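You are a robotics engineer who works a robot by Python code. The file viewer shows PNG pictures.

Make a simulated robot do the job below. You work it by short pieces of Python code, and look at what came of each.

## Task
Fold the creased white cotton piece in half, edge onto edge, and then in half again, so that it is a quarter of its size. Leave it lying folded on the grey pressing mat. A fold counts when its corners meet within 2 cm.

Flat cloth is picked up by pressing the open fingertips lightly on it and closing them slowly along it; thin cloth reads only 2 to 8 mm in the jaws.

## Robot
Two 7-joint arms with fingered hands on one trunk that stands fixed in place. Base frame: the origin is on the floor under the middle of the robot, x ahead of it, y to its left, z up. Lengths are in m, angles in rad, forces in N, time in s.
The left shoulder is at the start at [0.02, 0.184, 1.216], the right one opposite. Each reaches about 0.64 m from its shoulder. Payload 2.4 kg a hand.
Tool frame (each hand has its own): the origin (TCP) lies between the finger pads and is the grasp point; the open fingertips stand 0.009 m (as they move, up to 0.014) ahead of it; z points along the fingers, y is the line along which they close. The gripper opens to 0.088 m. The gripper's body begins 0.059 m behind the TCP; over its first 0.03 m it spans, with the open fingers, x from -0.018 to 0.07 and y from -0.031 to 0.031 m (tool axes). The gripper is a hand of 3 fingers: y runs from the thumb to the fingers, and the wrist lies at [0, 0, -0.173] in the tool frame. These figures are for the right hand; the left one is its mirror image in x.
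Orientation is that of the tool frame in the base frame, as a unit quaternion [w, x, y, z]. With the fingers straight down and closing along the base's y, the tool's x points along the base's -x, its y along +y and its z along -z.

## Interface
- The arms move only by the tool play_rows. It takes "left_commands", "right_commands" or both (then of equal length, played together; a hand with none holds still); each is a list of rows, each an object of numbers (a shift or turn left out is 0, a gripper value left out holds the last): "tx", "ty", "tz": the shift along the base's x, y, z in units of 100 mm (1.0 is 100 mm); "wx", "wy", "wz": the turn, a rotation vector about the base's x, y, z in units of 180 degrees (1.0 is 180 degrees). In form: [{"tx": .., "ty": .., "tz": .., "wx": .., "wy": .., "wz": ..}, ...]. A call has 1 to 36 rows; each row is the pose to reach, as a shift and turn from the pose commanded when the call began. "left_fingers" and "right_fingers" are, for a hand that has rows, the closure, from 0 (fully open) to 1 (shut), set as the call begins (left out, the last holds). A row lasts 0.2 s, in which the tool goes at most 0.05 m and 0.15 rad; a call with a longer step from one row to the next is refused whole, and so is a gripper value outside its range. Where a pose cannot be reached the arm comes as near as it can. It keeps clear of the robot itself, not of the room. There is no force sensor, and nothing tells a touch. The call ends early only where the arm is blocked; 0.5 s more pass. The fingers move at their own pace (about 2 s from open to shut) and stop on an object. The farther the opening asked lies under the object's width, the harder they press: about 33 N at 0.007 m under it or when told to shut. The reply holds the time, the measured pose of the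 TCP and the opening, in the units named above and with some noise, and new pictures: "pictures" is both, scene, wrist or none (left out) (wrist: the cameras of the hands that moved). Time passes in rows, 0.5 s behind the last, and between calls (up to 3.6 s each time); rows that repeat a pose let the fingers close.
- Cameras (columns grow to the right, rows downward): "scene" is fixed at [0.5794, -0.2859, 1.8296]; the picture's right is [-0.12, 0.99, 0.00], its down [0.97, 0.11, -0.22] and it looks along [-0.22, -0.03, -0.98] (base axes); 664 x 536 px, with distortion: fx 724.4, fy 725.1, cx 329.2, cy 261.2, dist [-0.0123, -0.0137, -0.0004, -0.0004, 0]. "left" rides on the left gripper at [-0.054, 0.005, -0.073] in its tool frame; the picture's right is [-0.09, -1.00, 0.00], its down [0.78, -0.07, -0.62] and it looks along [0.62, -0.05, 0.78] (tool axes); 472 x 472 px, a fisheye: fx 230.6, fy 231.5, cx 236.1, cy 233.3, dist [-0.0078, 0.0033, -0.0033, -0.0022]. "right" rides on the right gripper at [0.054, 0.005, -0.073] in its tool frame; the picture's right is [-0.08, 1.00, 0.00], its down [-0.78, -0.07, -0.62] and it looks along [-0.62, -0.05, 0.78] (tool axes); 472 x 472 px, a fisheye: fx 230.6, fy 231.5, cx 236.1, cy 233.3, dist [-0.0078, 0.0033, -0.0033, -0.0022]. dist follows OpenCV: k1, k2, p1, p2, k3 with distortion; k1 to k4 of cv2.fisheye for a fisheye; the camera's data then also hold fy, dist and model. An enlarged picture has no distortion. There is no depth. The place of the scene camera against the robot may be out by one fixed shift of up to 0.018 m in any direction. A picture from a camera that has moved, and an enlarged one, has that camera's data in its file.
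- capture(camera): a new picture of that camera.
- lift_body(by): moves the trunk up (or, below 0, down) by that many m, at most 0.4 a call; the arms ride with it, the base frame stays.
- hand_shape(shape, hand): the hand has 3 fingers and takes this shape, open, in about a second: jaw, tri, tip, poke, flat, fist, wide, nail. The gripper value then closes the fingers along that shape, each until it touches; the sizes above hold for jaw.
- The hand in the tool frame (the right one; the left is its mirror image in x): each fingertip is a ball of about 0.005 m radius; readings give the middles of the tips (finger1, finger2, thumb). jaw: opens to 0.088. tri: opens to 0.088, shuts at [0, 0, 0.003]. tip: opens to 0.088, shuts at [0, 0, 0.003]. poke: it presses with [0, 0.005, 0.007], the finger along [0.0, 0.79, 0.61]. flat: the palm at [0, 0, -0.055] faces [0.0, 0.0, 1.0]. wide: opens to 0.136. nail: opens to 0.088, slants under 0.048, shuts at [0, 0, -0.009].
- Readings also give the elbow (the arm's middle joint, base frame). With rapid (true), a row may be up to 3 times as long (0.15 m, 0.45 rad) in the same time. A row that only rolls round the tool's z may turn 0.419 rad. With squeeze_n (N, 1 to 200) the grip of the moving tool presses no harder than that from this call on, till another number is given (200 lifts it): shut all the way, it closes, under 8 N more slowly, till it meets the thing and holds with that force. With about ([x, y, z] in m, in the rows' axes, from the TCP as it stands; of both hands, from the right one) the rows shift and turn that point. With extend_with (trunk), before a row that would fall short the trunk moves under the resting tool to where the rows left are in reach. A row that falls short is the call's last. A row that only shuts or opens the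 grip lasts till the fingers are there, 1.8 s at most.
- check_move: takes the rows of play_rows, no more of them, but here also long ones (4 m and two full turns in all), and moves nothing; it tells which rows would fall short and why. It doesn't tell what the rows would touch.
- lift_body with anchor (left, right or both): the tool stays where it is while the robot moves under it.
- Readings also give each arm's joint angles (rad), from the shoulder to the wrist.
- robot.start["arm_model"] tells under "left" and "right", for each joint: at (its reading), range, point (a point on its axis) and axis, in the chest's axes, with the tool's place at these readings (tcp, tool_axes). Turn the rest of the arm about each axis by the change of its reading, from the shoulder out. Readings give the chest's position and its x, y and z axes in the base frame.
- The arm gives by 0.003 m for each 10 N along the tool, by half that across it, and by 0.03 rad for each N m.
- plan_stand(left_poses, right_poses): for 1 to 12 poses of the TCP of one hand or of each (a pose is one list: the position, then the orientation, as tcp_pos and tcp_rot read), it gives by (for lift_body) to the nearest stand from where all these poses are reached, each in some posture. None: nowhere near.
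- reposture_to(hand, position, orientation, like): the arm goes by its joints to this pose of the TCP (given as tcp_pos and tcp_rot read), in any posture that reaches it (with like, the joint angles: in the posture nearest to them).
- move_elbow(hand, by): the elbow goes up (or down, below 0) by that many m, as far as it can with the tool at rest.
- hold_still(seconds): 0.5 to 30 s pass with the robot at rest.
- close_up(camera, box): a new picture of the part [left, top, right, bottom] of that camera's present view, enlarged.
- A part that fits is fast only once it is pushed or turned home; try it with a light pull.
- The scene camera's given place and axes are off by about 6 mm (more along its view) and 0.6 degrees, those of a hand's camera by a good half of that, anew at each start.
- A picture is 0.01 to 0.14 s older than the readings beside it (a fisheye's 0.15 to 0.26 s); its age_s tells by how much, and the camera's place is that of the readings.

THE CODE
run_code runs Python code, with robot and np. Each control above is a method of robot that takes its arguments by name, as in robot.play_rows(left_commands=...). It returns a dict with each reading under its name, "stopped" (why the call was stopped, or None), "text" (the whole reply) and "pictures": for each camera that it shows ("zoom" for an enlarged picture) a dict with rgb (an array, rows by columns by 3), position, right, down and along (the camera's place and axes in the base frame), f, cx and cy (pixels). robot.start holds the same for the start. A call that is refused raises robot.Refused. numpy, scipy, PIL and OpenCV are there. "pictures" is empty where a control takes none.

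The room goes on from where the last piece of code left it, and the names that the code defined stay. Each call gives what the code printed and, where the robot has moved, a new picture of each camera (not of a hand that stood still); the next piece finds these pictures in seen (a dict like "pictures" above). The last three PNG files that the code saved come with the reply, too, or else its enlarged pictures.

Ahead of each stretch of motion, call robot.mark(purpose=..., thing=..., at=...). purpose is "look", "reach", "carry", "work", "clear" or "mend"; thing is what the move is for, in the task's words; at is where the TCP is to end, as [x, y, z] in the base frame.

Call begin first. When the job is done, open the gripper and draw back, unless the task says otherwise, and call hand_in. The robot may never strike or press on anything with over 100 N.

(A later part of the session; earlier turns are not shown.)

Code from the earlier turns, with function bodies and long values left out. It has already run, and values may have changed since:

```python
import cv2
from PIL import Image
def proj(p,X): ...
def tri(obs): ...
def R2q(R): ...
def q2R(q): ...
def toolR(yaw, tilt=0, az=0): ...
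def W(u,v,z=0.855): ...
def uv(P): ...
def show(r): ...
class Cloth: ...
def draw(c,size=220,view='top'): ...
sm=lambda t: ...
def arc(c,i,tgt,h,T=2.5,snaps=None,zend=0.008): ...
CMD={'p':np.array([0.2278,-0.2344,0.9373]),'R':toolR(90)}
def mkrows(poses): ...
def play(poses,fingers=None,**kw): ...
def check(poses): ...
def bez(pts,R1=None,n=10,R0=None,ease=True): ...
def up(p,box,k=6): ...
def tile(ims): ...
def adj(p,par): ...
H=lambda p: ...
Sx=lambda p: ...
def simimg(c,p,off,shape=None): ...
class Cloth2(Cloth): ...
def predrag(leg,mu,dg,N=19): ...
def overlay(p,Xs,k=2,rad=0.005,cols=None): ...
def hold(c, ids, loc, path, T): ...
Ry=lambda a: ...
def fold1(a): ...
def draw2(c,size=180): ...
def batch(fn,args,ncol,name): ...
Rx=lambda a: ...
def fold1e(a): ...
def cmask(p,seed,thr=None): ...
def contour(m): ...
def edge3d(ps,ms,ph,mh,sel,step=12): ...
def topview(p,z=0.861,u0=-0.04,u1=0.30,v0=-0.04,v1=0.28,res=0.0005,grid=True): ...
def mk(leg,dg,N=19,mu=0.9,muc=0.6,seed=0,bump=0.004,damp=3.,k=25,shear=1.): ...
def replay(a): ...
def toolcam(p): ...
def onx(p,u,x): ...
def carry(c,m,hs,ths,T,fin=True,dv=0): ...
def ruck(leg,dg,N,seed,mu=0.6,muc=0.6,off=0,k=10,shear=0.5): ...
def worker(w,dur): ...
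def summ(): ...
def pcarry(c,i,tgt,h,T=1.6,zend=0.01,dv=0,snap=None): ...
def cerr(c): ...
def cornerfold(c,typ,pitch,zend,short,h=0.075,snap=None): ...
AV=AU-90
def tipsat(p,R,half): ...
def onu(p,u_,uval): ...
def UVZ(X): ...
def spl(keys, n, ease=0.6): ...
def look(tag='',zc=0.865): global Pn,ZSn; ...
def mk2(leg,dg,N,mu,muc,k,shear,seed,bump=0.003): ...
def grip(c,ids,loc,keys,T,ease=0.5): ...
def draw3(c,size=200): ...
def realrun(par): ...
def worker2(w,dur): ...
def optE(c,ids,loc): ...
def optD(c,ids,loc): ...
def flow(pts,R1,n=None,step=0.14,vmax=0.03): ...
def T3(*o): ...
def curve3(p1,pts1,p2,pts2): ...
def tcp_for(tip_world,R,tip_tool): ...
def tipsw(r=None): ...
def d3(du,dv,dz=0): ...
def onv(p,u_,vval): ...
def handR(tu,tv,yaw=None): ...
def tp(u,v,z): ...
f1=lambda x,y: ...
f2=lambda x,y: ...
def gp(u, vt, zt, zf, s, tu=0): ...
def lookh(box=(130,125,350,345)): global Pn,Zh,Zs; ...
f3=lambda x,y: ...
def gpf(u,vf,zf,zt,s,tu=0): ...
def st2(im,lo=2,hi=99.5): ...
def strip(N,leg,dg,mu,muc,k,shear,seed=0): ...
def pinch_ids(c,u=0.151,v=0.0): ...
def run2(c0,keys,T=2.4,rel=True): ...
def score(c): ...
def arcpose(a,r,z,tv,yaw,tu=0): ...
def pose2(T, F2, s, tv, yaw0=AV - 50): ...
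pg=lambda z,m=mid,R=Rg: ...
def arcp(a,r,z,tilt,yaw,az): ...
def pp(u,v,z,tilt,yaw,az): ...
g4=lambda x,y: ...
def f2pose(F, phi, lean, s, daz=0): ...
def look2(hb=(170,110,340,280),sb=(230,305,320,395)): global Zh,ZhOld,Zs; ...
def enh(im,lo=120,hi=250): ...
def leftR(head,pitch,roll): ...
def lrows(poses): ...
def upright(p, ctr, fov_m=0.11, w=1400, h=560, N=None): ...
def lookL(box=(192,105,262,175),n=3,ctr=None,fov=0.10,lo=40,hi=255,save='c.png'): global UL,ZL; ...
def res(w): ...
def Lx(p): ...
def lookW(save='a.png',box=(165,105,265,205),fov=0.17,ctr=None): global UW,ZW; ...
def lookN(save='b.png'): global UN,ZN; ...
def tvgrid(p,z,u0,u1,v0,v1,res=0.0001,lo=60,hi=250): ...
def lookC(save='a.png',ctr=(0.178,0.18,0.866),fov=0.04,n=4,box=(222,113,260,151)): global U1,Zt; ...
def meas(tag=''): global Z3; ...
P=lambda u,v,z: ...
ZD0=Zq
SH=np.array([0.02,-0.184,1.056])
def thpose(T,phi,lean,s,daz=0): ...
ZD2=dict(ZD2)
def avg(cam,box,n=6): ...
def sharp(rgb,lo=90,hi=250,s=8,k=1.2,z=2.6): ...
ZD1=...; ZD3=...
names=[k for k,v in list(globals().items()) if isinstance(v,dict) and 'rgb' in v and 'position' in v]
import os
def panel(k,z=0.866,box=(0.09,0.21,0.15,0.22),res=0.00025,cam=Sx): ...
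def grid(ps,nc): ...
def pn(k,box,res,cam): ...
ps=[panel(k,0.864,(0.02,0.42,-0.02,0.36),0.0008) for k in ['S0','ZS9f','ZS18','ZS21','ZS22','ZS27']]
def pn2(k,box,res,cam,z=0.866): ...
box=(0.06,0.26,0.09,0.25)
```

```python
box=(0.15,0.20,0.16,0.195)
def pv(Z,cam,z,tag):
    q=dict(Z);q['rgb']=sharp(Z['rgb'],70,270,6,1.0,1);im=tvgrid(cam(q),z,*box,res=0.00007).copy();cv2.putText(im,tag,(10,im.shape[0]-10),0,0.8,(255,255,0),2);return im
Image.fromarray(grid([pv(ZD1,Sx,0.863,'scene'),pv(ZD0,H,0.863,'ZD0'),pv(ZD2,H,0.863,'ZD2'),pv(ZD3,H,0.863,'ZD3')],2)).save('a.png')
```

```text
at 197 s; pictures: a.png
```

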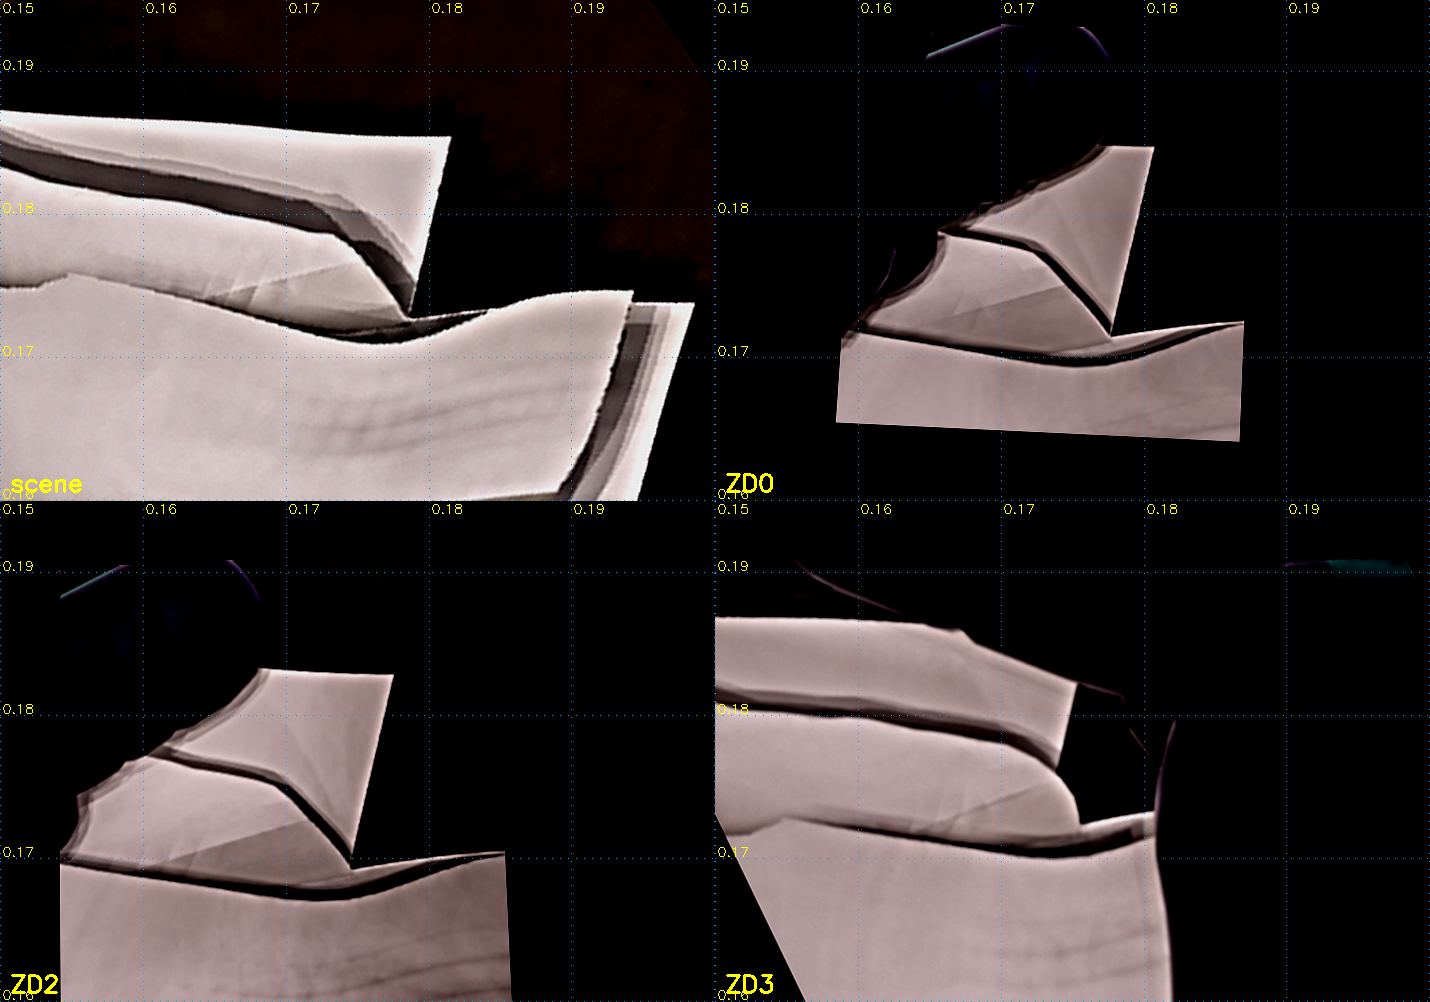

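```python
Pn=robot.capture(camera='right')['pictures']['right']
c=proj(H(Pn),W(0.128,0.188,0.868))[0];print(c)
ZE1=avg('right',[c[0]-38,c[1]-38,c[0]+38,c[1]+38],10)
Image.fromarray(sharp(ZE1['rgb'],150,245,10,0.0,2.6)).save('a.png')
ZE2=avg('scene',[225,290,290,355],10)
q=dict(ZE2);q['rgb']=sharp(ZE2['rgb'],120,250,6,0.0,1)
Image.fromarray(tvgrid(Sx(q),0.866,0.09,0.19,0.165,0.21,res=0.00007)).save('b.png')
Image.fromarray(sharp(ZD3['rgb'],150,245,10,0.0,2.6)).save('c.png')
```

```text
[221.83220061 243.99576019]
at 197 s; pictures: a.png, b.png, c.png
```

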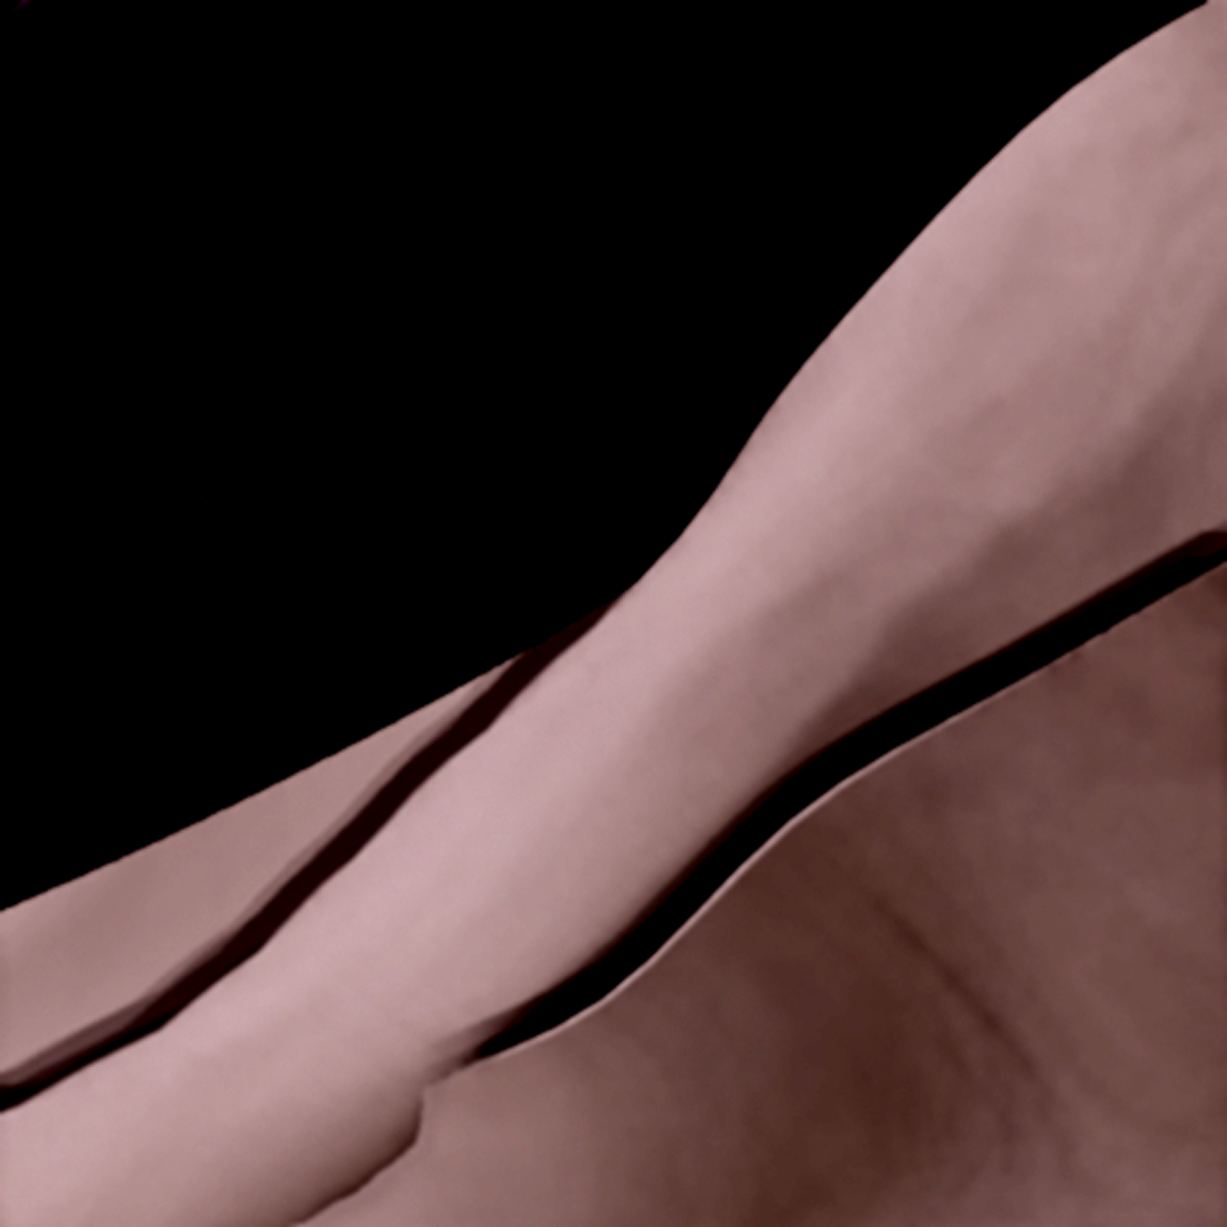

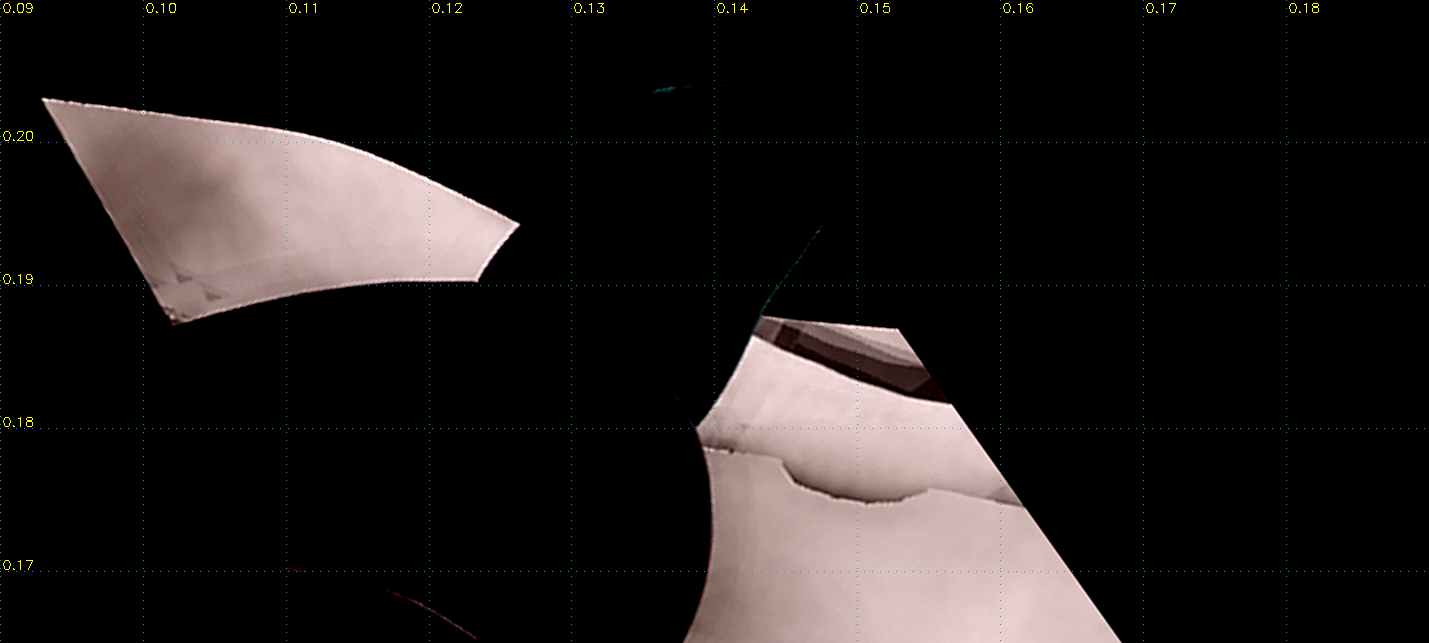

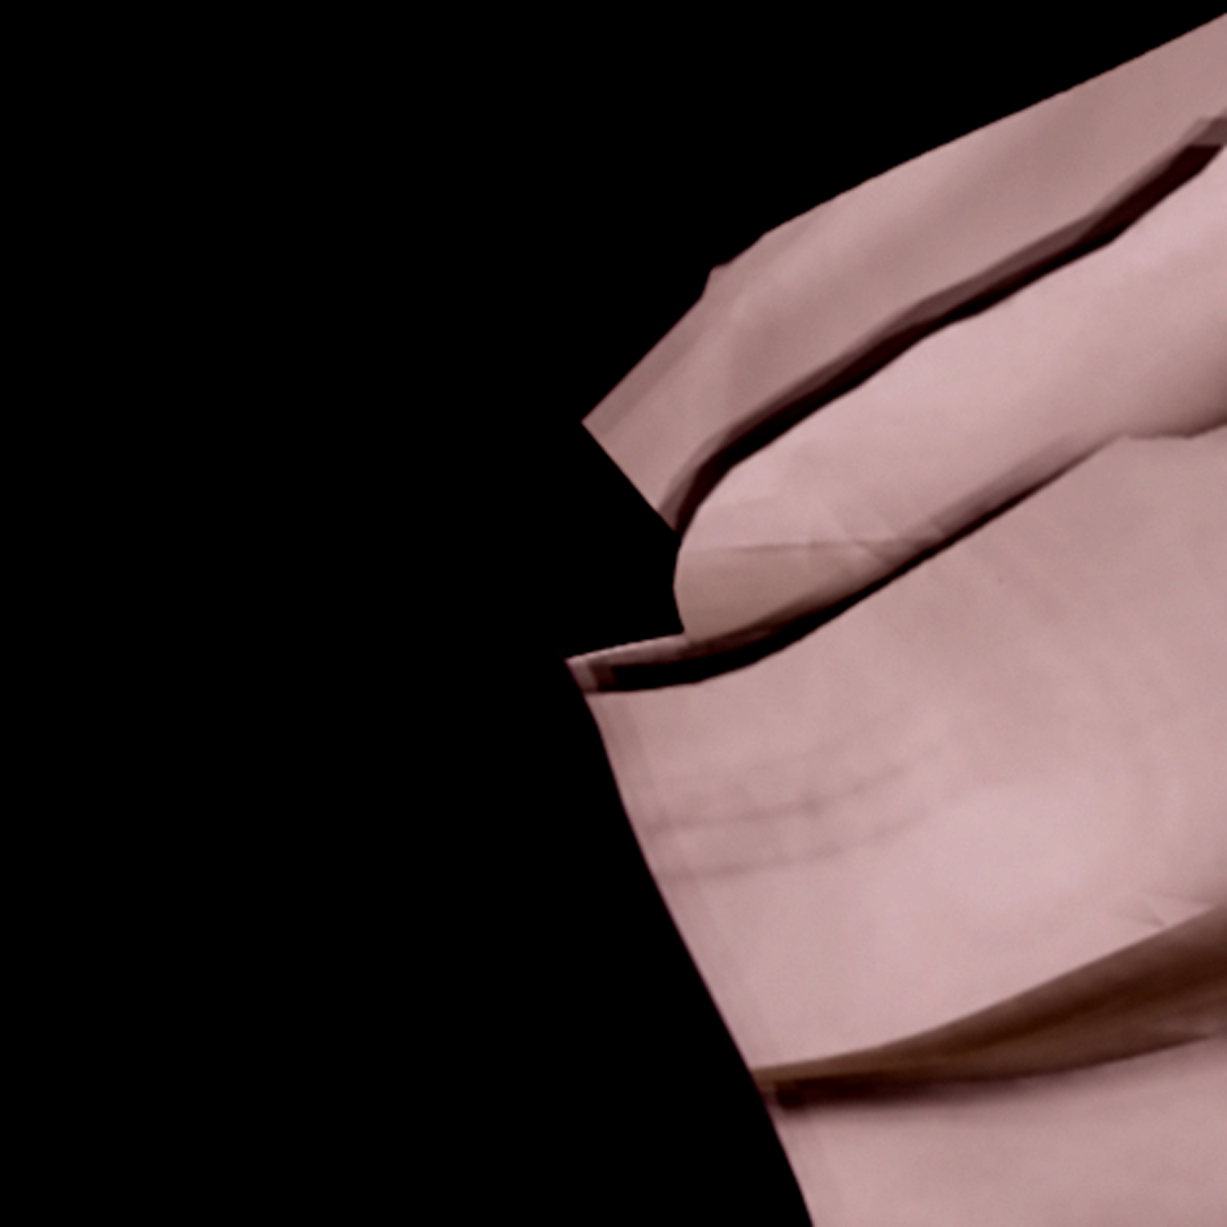

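```python
def crop_at(k,X,half,size=460):
    p=globals()[k];c=proj(H(p),X)[0];h,w=p['rgb'].shape[:2]
    if not(0<c[0]<w and 0<c[1]<h): return None
    dist=np.linalg.norm(X-p['position']);
    q=upright(H(p),X,half*2,size,size)
    im=sharp(q['rgb'],60,270,10,0.8,1).copy();cv2.putText(im,k,(10,size-10),0,0.8,(255,255,0),2);return im
outs=[]
for k,X in [('Z27',W(0.17,0.17,0.866)),('Hh',W(0.175,0.18,0.866)),('H7',W(0.175,0.18,0.866)),('Zp3',W(0.175,0.18,0.866)),('H4',W(0.175,0.18,0.866)),('Zd',W(0.175,0.18,0.866)),('Z18',W(0.22,0.185,0.866)),('Z19',W(0.22,0.185,0.866)),('Z16',W(0.205,0.18,0.866)),('Z17',W(0.205,0.18,0.866)),('Z22',W(0.147,0.15,0.866)),('H2',W(0.175,0.18,0.866))]:
    im=crop_at(k,X,0.04)
    print(k,im is not None)
    if im is not None: outs.append(im)
Image.fromarray(grid(outs,3)).save('a.png')
```

```text
Z27 False
Hh False
H7 False
Zp3 False
H4 False
Zd True
Z18 False
Z19 False
Z16 False
Z17 False
Z22 True
H2 False
at 197 s; pictures: a.png
```

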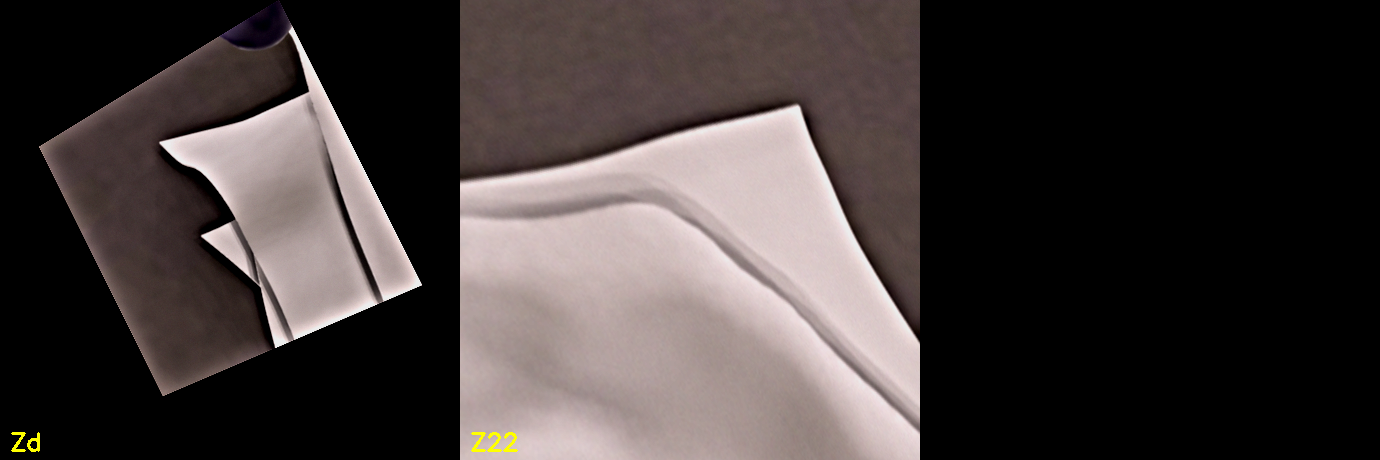

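```python
ZF=avg('scene',[245,295,345,385],8)
q=dict(ZF);q['rgb']=sharp(ZF['rgb'],70,270,8,0.8,1)
Image.fromarray(tvgrid(Sx(q),0.868,0.12,0.21,0.07,0.195,res=0.00011)).save('b.png')
ZG=avg('left',[178,112,238,172],8)
UG=upright(Lx(ZG),W(0.18,0.12,0.866),0.06,1400,700)
Image.fromarray(sharp(UG['rgb'],40,270,14,0.8,1)).save('a.png')
```

```text
at 197 s; pictures: b.png, a.png
```

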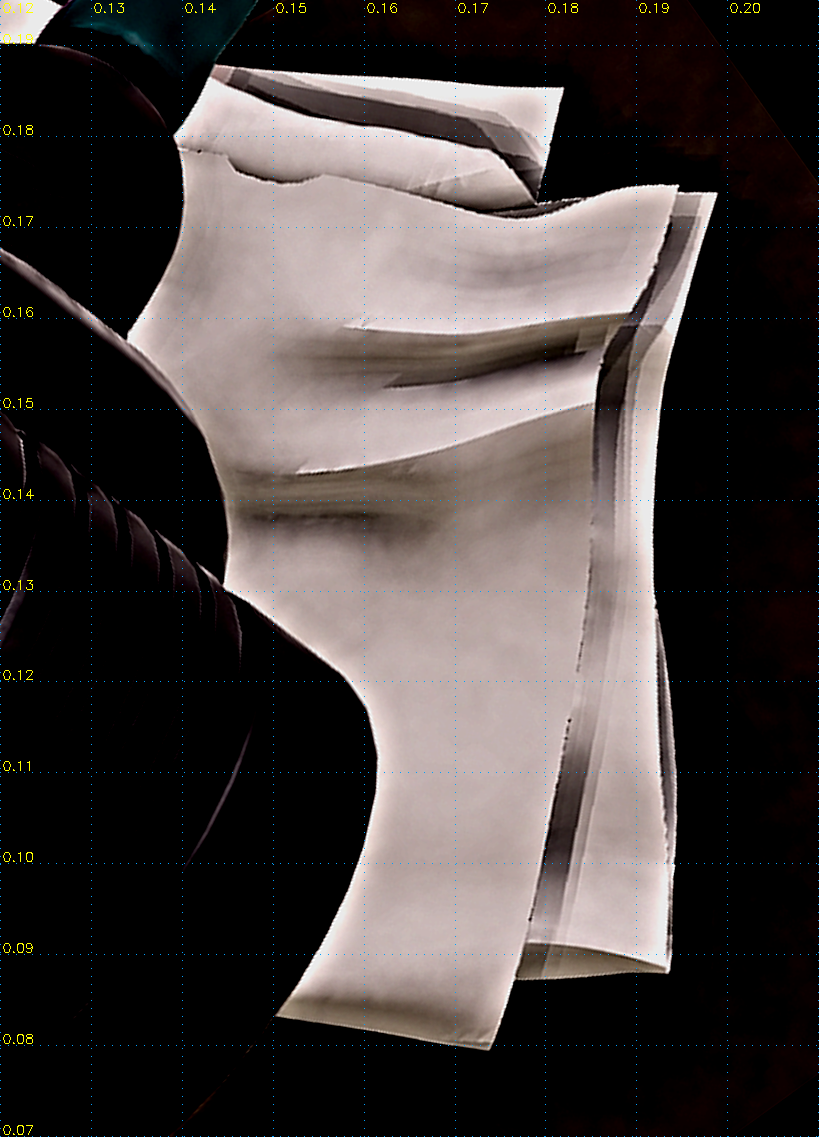

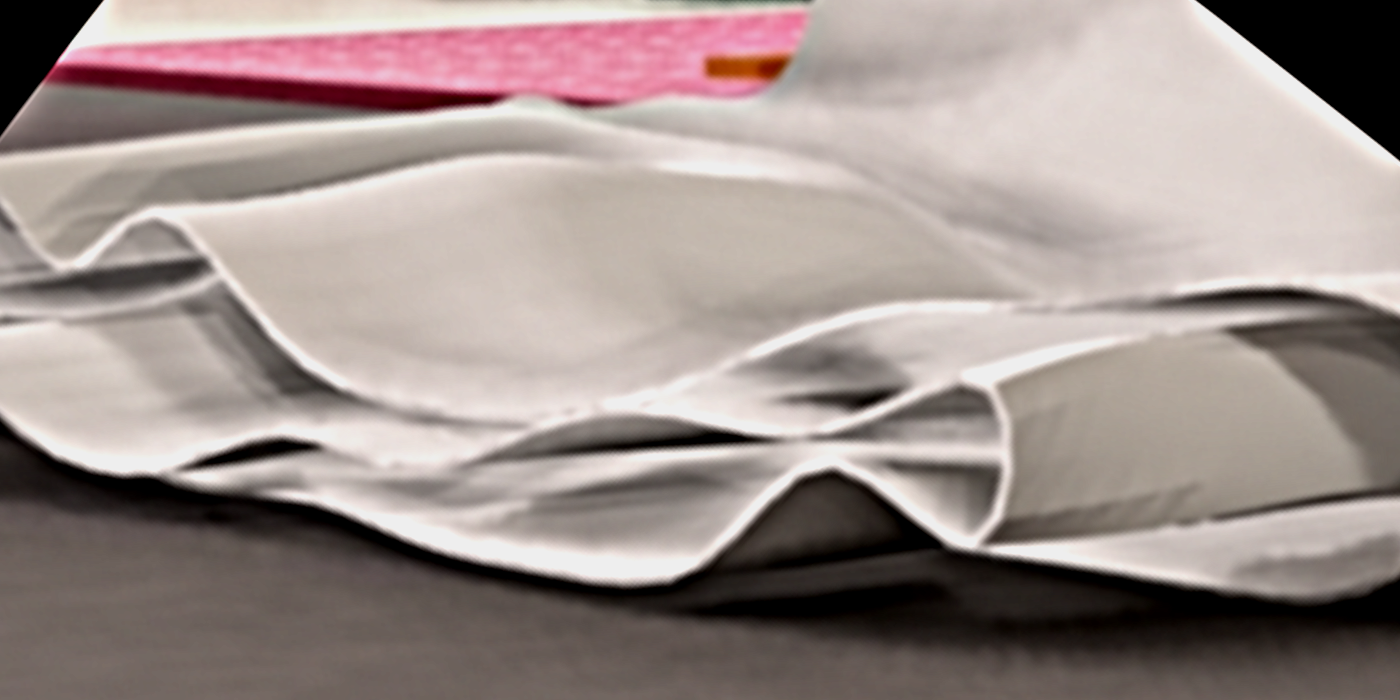

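```python
RA=handR(23,7,AV);sA=0.0355
def PA(u,v,z,R=None,s=None):
    R=RA if R is None else R;s=sA if s is None else s
    return tcp_for(W(u,v,z),R,[-0.008,s/2,0.0035])
pa=PA(0.1635,0.177,0.886)
print(UVZ(tipsat(pa,RA,sA/2)).round(4),np.linalg.norm(pa-0.173*RA[:,2]-SH),np.linalg.norm(PA(0.1635,0.177,0.868)-0.173*RA[:,2]-SH))
p0=CMD['p'].copy()
poses=bez([p0,p0+d3(0.015,-0.022,0.008),pa+d3(-0.012,0.0,0.022),pa],RA,20)
print([np.linalg.norm(p-0.173*R[:,2]-SH).round(3) for p,R in poses])
print([UVZ(tipsat(p,R,0.018))[:,2].min().round(3) for p,R in poses])
rc=robot.check_move(right_commands=mkrows(poses));print(rc['text'])
```

```text
[[0.178  0.1762 0.8927]
 [0.1633 0.1769 0.8865]
 [0.1707 0.1413 0.8852]] 0.4583207163338123 0.45898014187556946
[np.float64(0.451), np.float64(0.447), np.float64(0.442), np.float64(0.437), np.float64(0.432), np.float64(0.428), np.float64(0.424), np.float64(0.422), np.float64(0.42), np.float64(0.42), np.float64(0.421), np.float64(0.423), np.float64(0.426), np.float64(0.431), np.float64(0.435), np.float64(0.44), np.float64(0.445), np.float64(0.45), np.float64(0.455), np.float64(0.458)]
[np.float64(0.894), np.float64(0.895), np.float64(0.896), np.float64(0.897), np.float64(0.898), np.float64(0.899), np.float64(0.9), np.float64(0.901), np.float64(0.901), np.float64(0.901), np.float64(0.901), np.float64(0.9), np.float64(0.899), np.float64(0.898), np.float64(0.896), np.float64(0.894), np.float64(0.891), np.float64(0.889), np.float64(0.887), np.float64(0.885)]
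every row is in reach
right fingertips at the last pose, as now bent (base frame): [[0.516, -0.356, 0.892], [0.506, -0.367, 0.886], [0.485, -0.333, 0.885]]
at 197 s; pictures: scene
```

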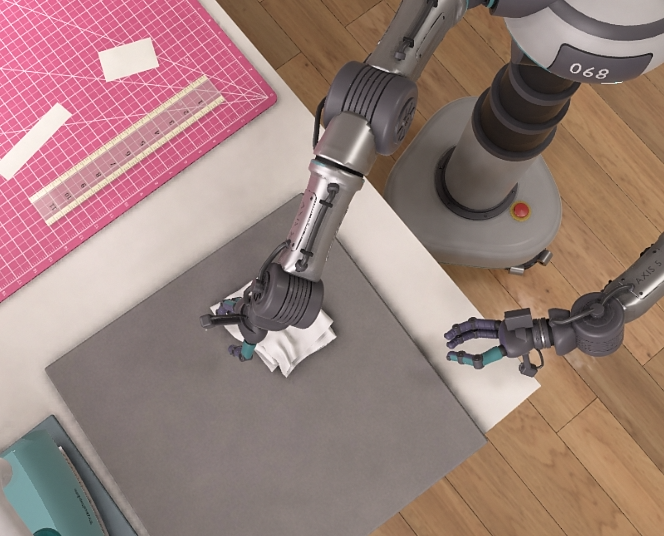

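```python
robot.mark(purpose='mend',thing='white cotton piece (corner rolled under)',at=[float(x) for x in pa])
poses=bez([p0,p0+d3(0.015,-0.022,0.008),pa+d3(-0.012,0.0,0.022),pa],RA,18)
rc=robot.check_move(right_commands=mkrows(poses));assert 'every row' in rc['text']
r=play(poses,fingers=0.72)
print(UVZ(tipsw()).round(4))
Pn=robot.capture(camera='right')['pictures']['right']
c=proj(H(Pn),W(0.17,0.165,0.868))[0];print(c)
Zh=avg('right',[c[0]-75,c[1]-75,c[0]+75,c[1]+75],4)
q=dict(Zh);q['rgb']=sharp(Zh['rgb'],50,270,6,0.8,1)
Image.fromarray(tvgrid(H(q),0.864,0.13,0.21,0.13,0.205,res=0.00008,lo=0,hi=255)).save('b.png')
lookL(save='a.png')
```

```text
t 201.2 stop None pos [0.4981, -0.3483, 0.889] rot [-0.014, 0.907, 0.363, 0.211] open 0.0245
 tips [[0.0082, 0.0166, 0.0048], [-0.0081, 0.0178, 0.0031], [-0.0001, -0.0188, 0.0032]] q [1.747, 0.641, 0.813, 0.543, -0.634, -1.058, 0.487] elbow [0.2257, -0.3118, 1.0746] chest [0.0011, -0.0003, 1.0559]
 err mm [ 0.8  0.7 -1.1] deg [-0.02 -0.5  -0.06]
[[0.18   0.1752 0.89  ]
 [0.1643 0.177  0.8853]
 [0.1718 0.1403 0.8836]]
[247.55643001 213.53512143]
at 201 s; pictures: scene, right, b.png, a.png
```

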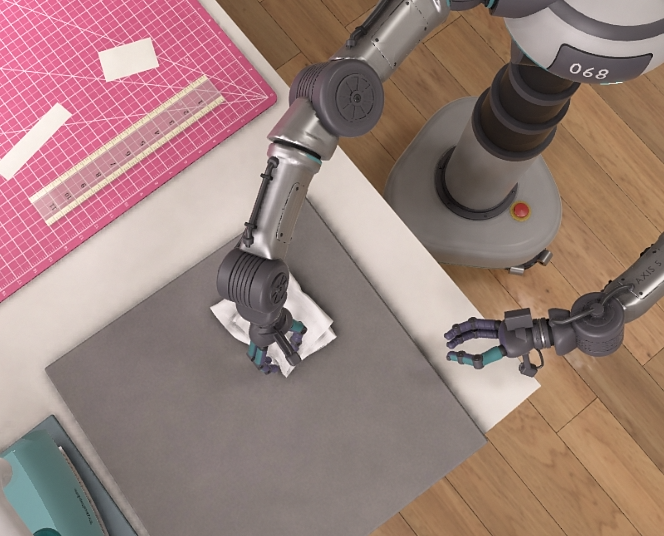

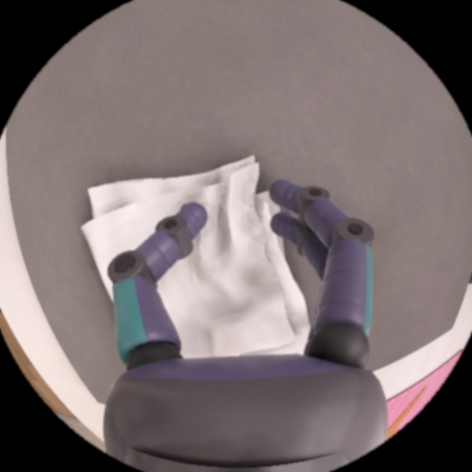

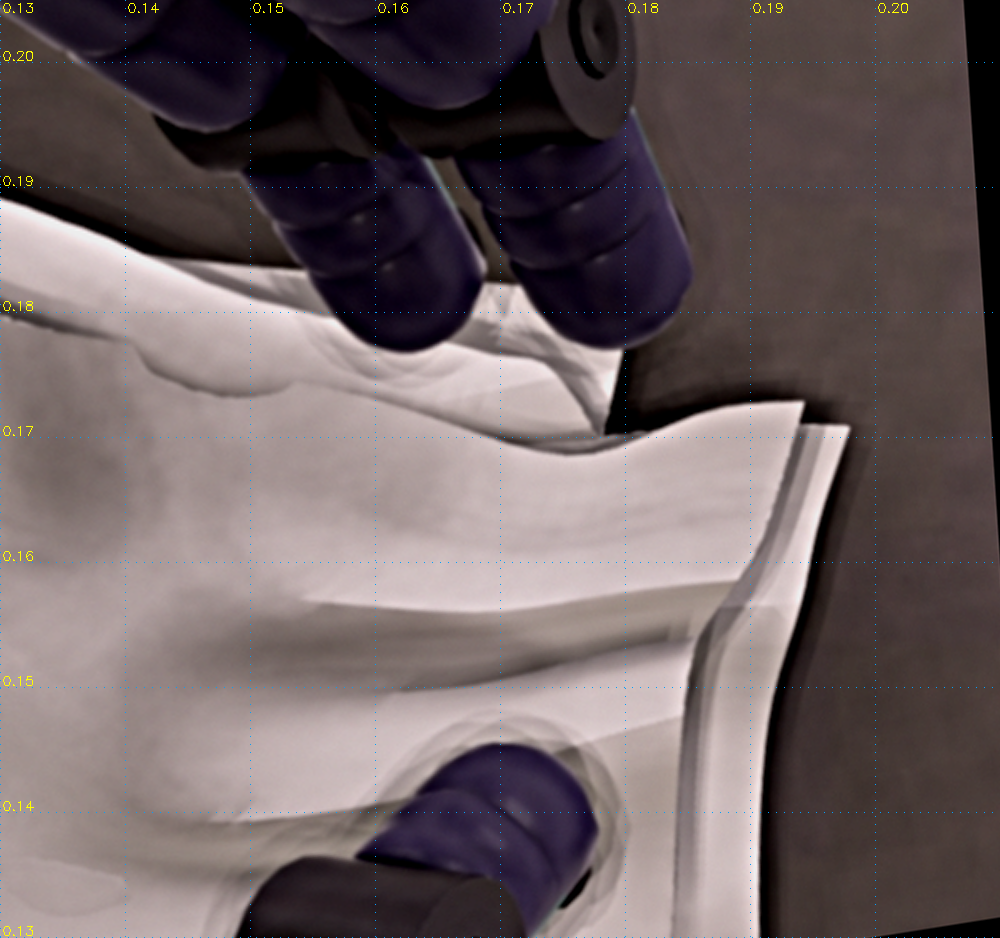

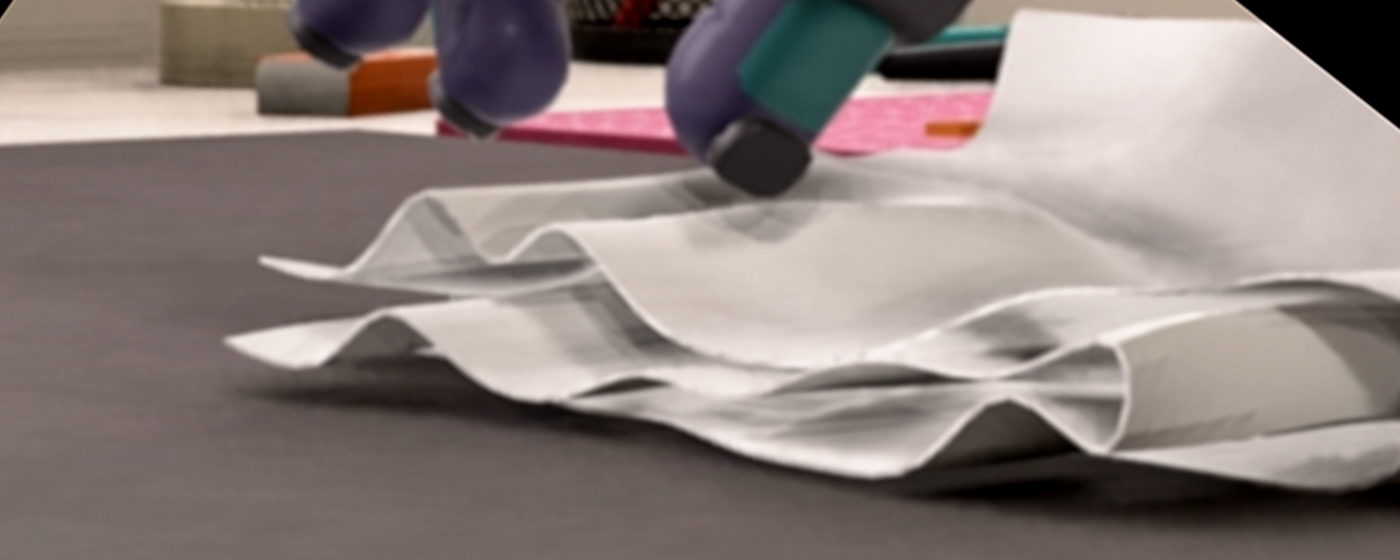

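```python
RA=handR(25,5,AV)
pb=PA(0.1652,0.173,0.8694,RA,0.0365)
print(np.linalg.norm(pb-0.173*RA[:,2]-SH))
robot.mark(purpose='mend',thing='white cotton piece (corner rolled under)',at=[float(x) for x in pb])
poses=bez([CMD['p'],pb+[0,0,0.009],pb],RA,5)
rc=robot.check_move(right_commands=mkrows(poses));assert 'every row' in rc['text']
r=play(poses)
print(UVZ(tipsw()).round(4))
def lookH(ctr=(0.17,0.165,0.868),half=75,box=(0.13,0.21,0.13,0.205),z=0.864,res=0.00008,save='b.png'):
    global Zh,Pn
    Pn=robot.capture(camera='right')['pictures']['right']
    c=proj(H(Pn),W(*ctr))[0];c=np.clip(c,half,471-half)
    Zh=avg('right',[c[0]-half,c[1]-half,c[0]+half,c[1]+half],4)
    q=dict(Zh);q['rgb']=sharp(Zh['rgb'],50,270,6,0.8,1)
    Image.fromarray(tvgrid(H(q),z,*box,res=res,lo=0,hi=255)).save(save)
lookH();lookL(save='a.png')
```

```text
0.45871411972379084
t 202.4 stop None pos [0.4961, -0.344, 0.8746] rot [-0.035, 0.907, 0.358, 0.217] open 0.0245
 tips [[0.0082, 0.0166, 0.0048], [-0.0081, 0.0178, 0.0031], [-0.0001, -0.0188, 0.0032]] q [1.705, 0.654, 0.838, 0.55, -0.597, -1.038, 0.466] elbow [0.2234, -0.3144, 1.0668] chest [0.0012, -0.0002, 1.0559]
 err mm [0.6 0.8 0.3] deg [-0.28 -0.1  -0.3 ]
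[[0.1814 0.1707 0.8752]
 [0.1658 0.1723 0.87  ]
 [0.1733 0.1356 0.8699]]
at 202 s; pictures: scene, right, b.png, a.png
```

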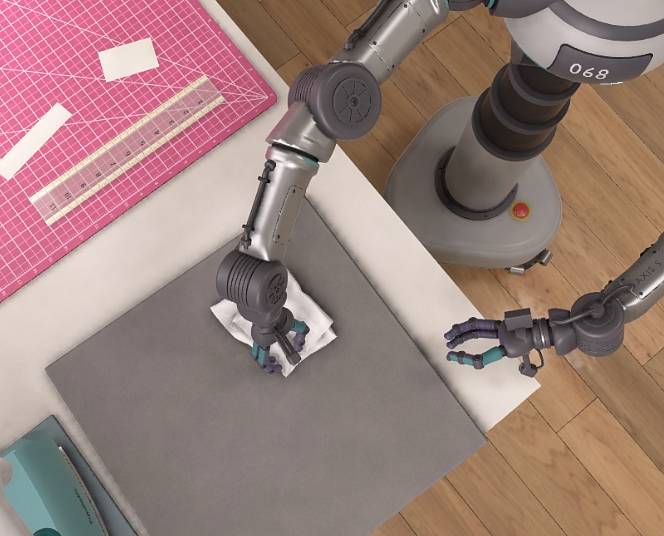

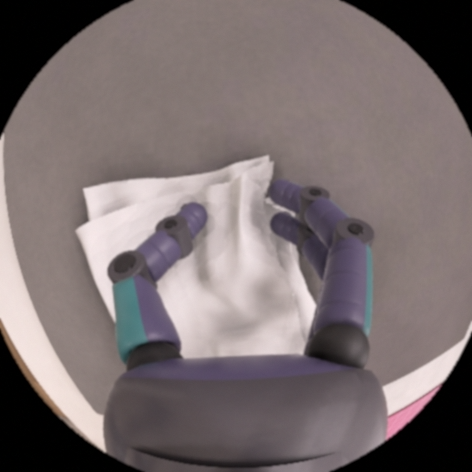

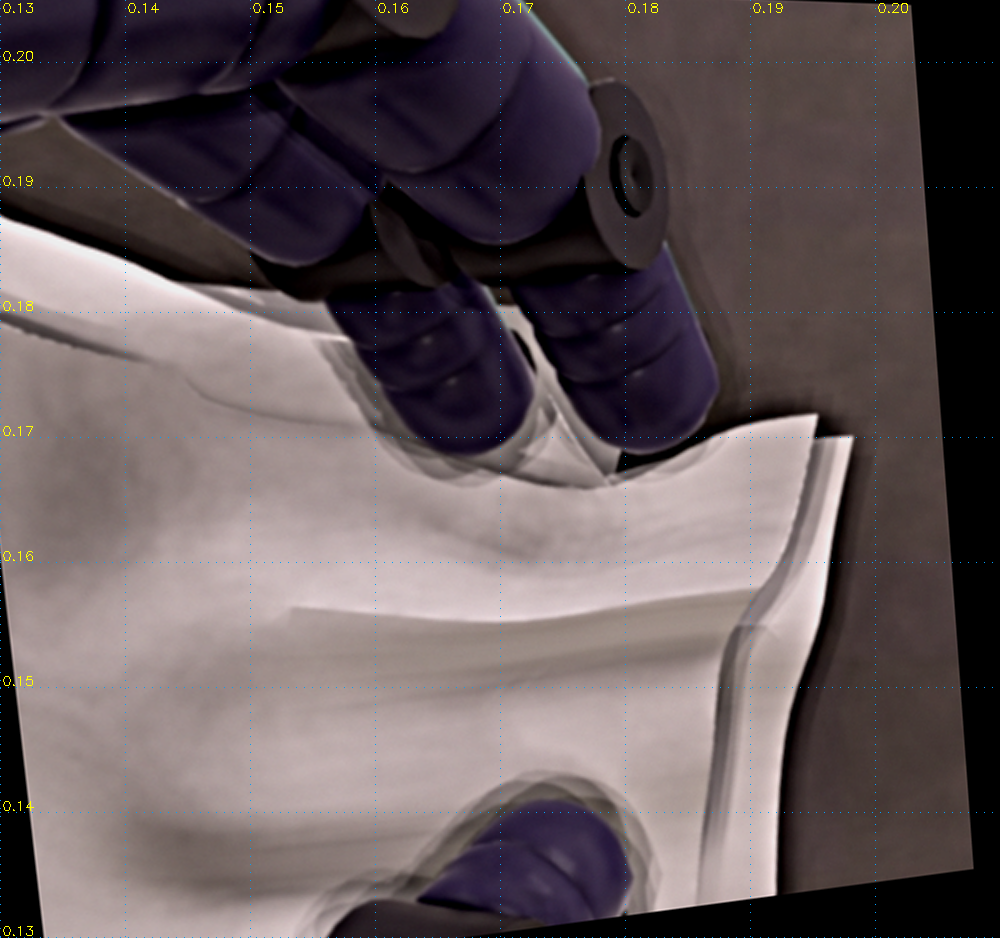

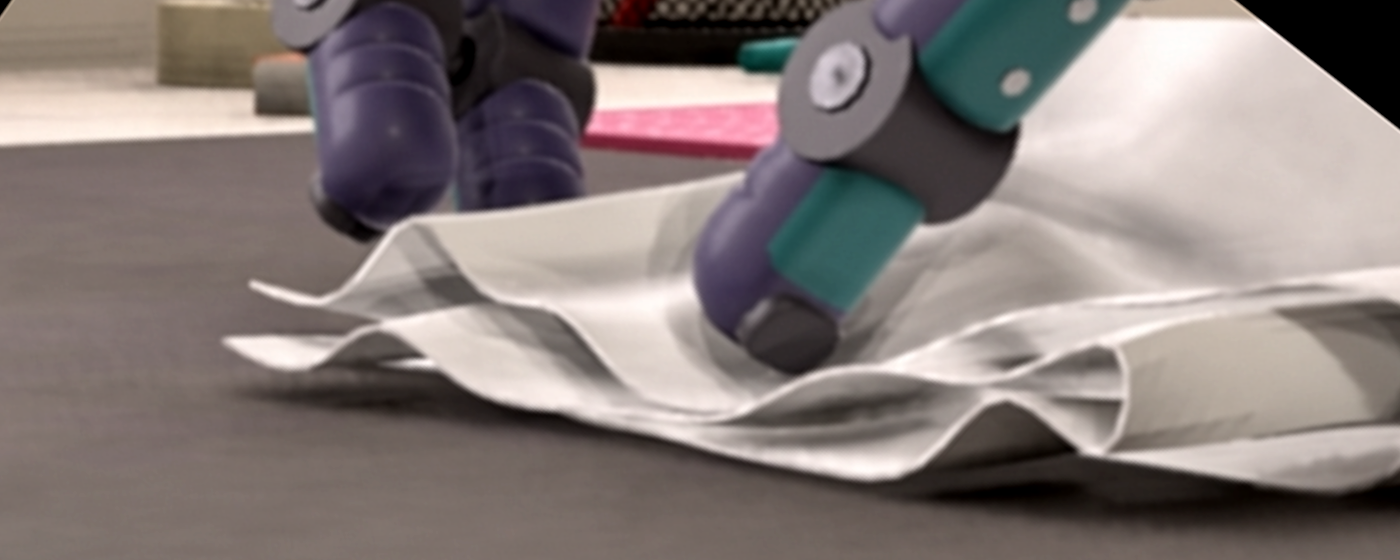

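```python
pc=CMD['p']+[0,0,-0.0014]
r=play([(pc,RA)]);print(UVZ(tipsw()).round(4))
pd=pc+d3(-0.003,-0.001,0)
r=play([(pc+(pd-pc)*t,RA) for t in (0.6,1,1,1)],fingers=1.0,squeeze_n=12)
print(UVZ(tipsw()).round(4))
lookH(box=(0.12,0.21,0.125,0.205),res=0.00009);lookL(save='a.png')
```

```text
t 202.8 stop None pos [0.4957, -0.3453, 0.8743] rot [-0.036, 0.907, 0.358, 0.218] open 0.0245
 tips [[0.0082, 0.0166, 0.0048], [-0.0081, 0.0178, 0.0031], [-0.0001, -0.0186, 0.0032]] q [1.7, 0.651, 0.84, 0.539, -0.593, -1.04, 0.463] elbow [0.223, -0.314, 1.0637] chest [0.001, -0.0002, 1.0559]
 err mm [ 0.2 -0.5  1.4] deg [-0.13 -0.17 -0.28]
[[0.1802 0.1714 0.8749]
 [0.1647 0.173  0.8697]
 [0.1722 0.1365 0.8697]]
t 204.1 stop None pos [0.493, -0.3453, 0.8761] rot [-0.034, 0.907, 0.359, 0.219] open 0.0002
 tips [[0.0081, 0.003, 0.0044], [-0.0079, 0.0121, 0.0041], [0.0006, -0.0068, 0.0041]] q [1.723, 0.677, 0.826, 0.599, -0.606, -1.014, 0.478] elbow [0.2179, -0.3198, 1.068] chest [0.0008, 0.0, 1.0559]
 err mm [0.4 0.8 3.2] deg [-0.33 -0.36 -0.23]
[[0.178  0.156  0.8758]
 [0.1633 0.1657 0.8702]
 [0.1711 0.1465 0.872 ]]
at 205 s; pictures: scene, right, b.png, a.png
```

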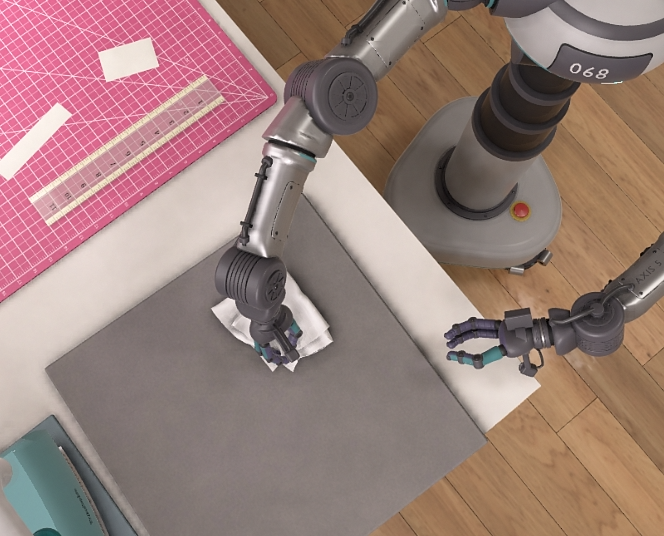

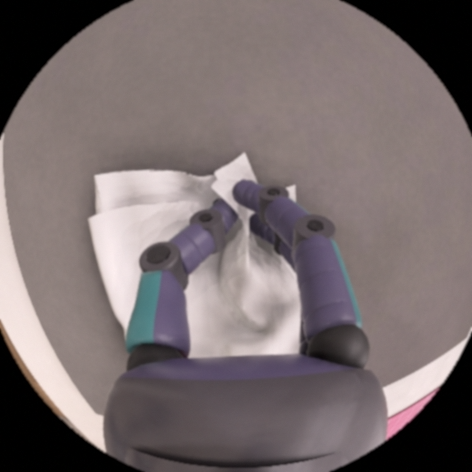

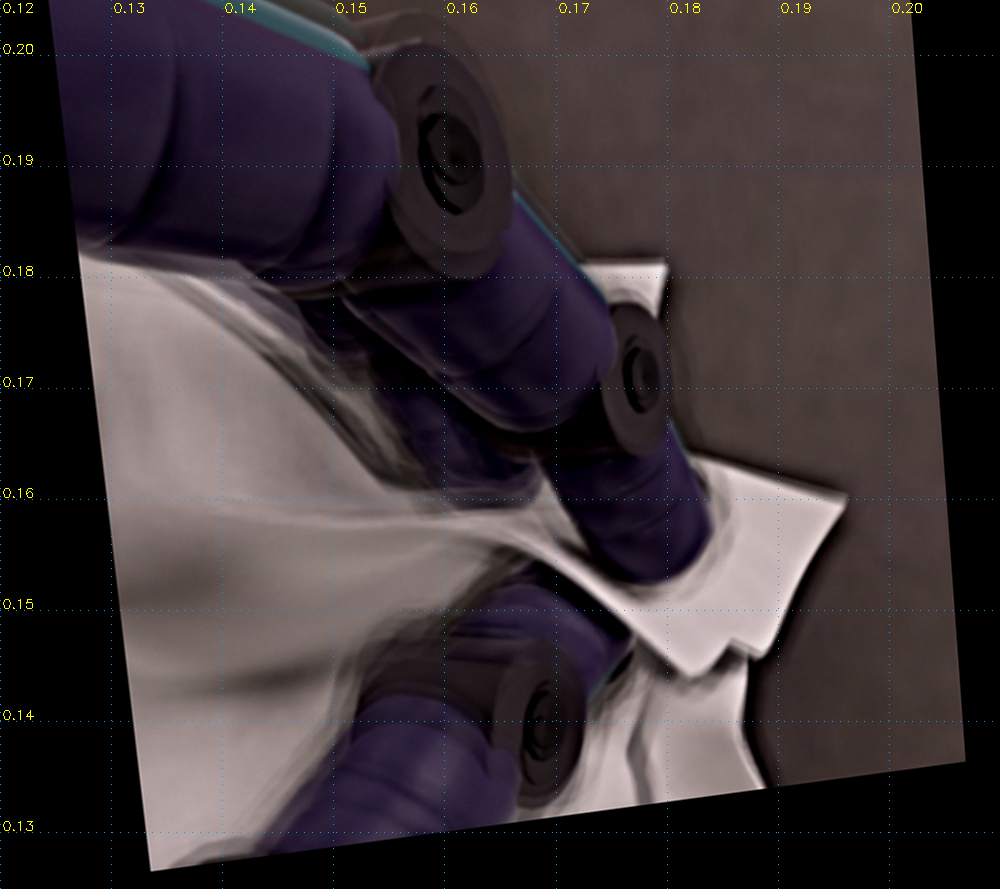

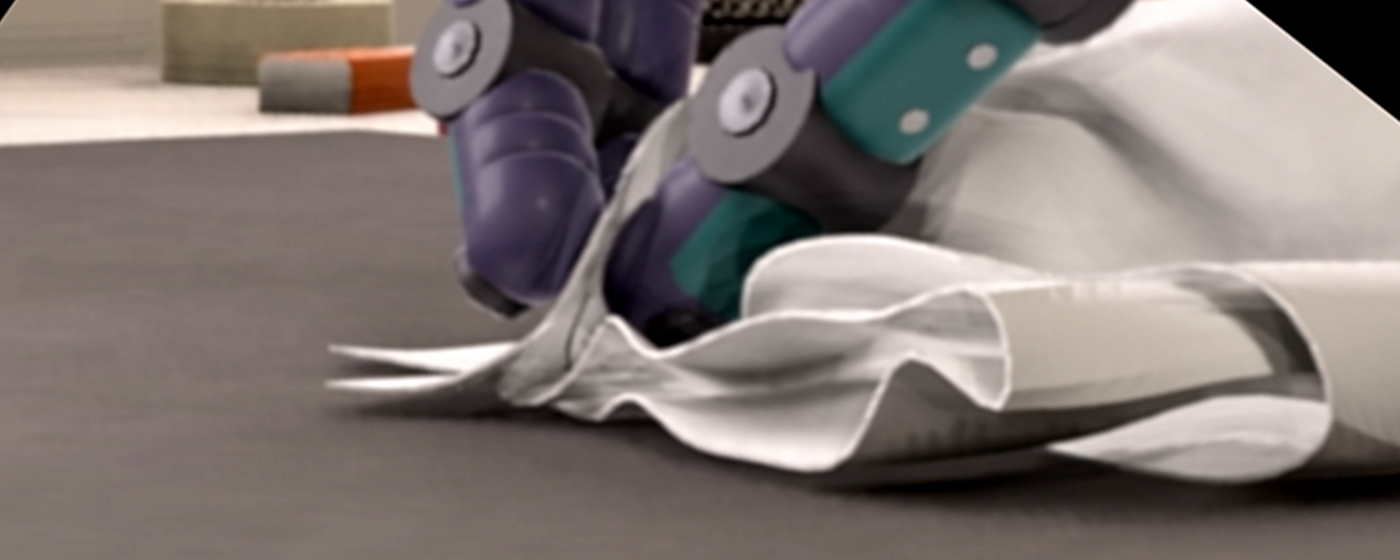

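```python
p0=CMD['p'].copy()
steps=[(0,0,0.0015),(0,0,0.0028),(0,0,0.0035),(0,0,0.0045),(-0.0005,0,0.007),(-0.002,-0.0005,0.013),(-0.005,-0.001,0.021),(-0.009,-0.002,0.028),(-0.012,-0.003,0.033)]
poses=[(p0+d3(*s),RA) for s in steps]
robot.mark(purpose='mend',thing='white cotton piece (corner rolled under)',at=[float(x) for x in poses[-1][0]])
rc=robot.check_move(right_commands=mkrows(poses));assert 'every row' in rc['text']
r=play(poses)
print(UVZ(tipsw()).round(4))
lookH(ctr=(0.16,0.16,0.875),half=85,box=(0.10,0.21,0.11,0.215),res=0.00011)
lookL(save='a.png',ctr=W(0.165,0.15,0.88))
```

```text
t 207.0 stop None pos [0.4814, -0.3508, 0.906] rot [-0.035, 0.907, 0.359, 0.217] open 0.0002
 tips [[0.0075, 0.0021, 0.0045], [-0.0084, 0.0046, 0.0038], [0.0001, -0.005, 0.0039]] q [1.871, 0.749, 0.771, 0.744, -0.649, -1.033, 0.536] elbow [0.2035, -0.336, 1.0931] chest [0.0011, -0.0003, 1.0559]
 err mm [-0.3  1.1  0.1] deg [-0.3  -0.11 -0.2 ]
[[0.1652 0.1514 0.9053]
 [0.1505 0.1544 0.8995]
 [0.1583 0.1446 0.9021]]
at 207 s; pictures: scene, right, b.png, a.png
```

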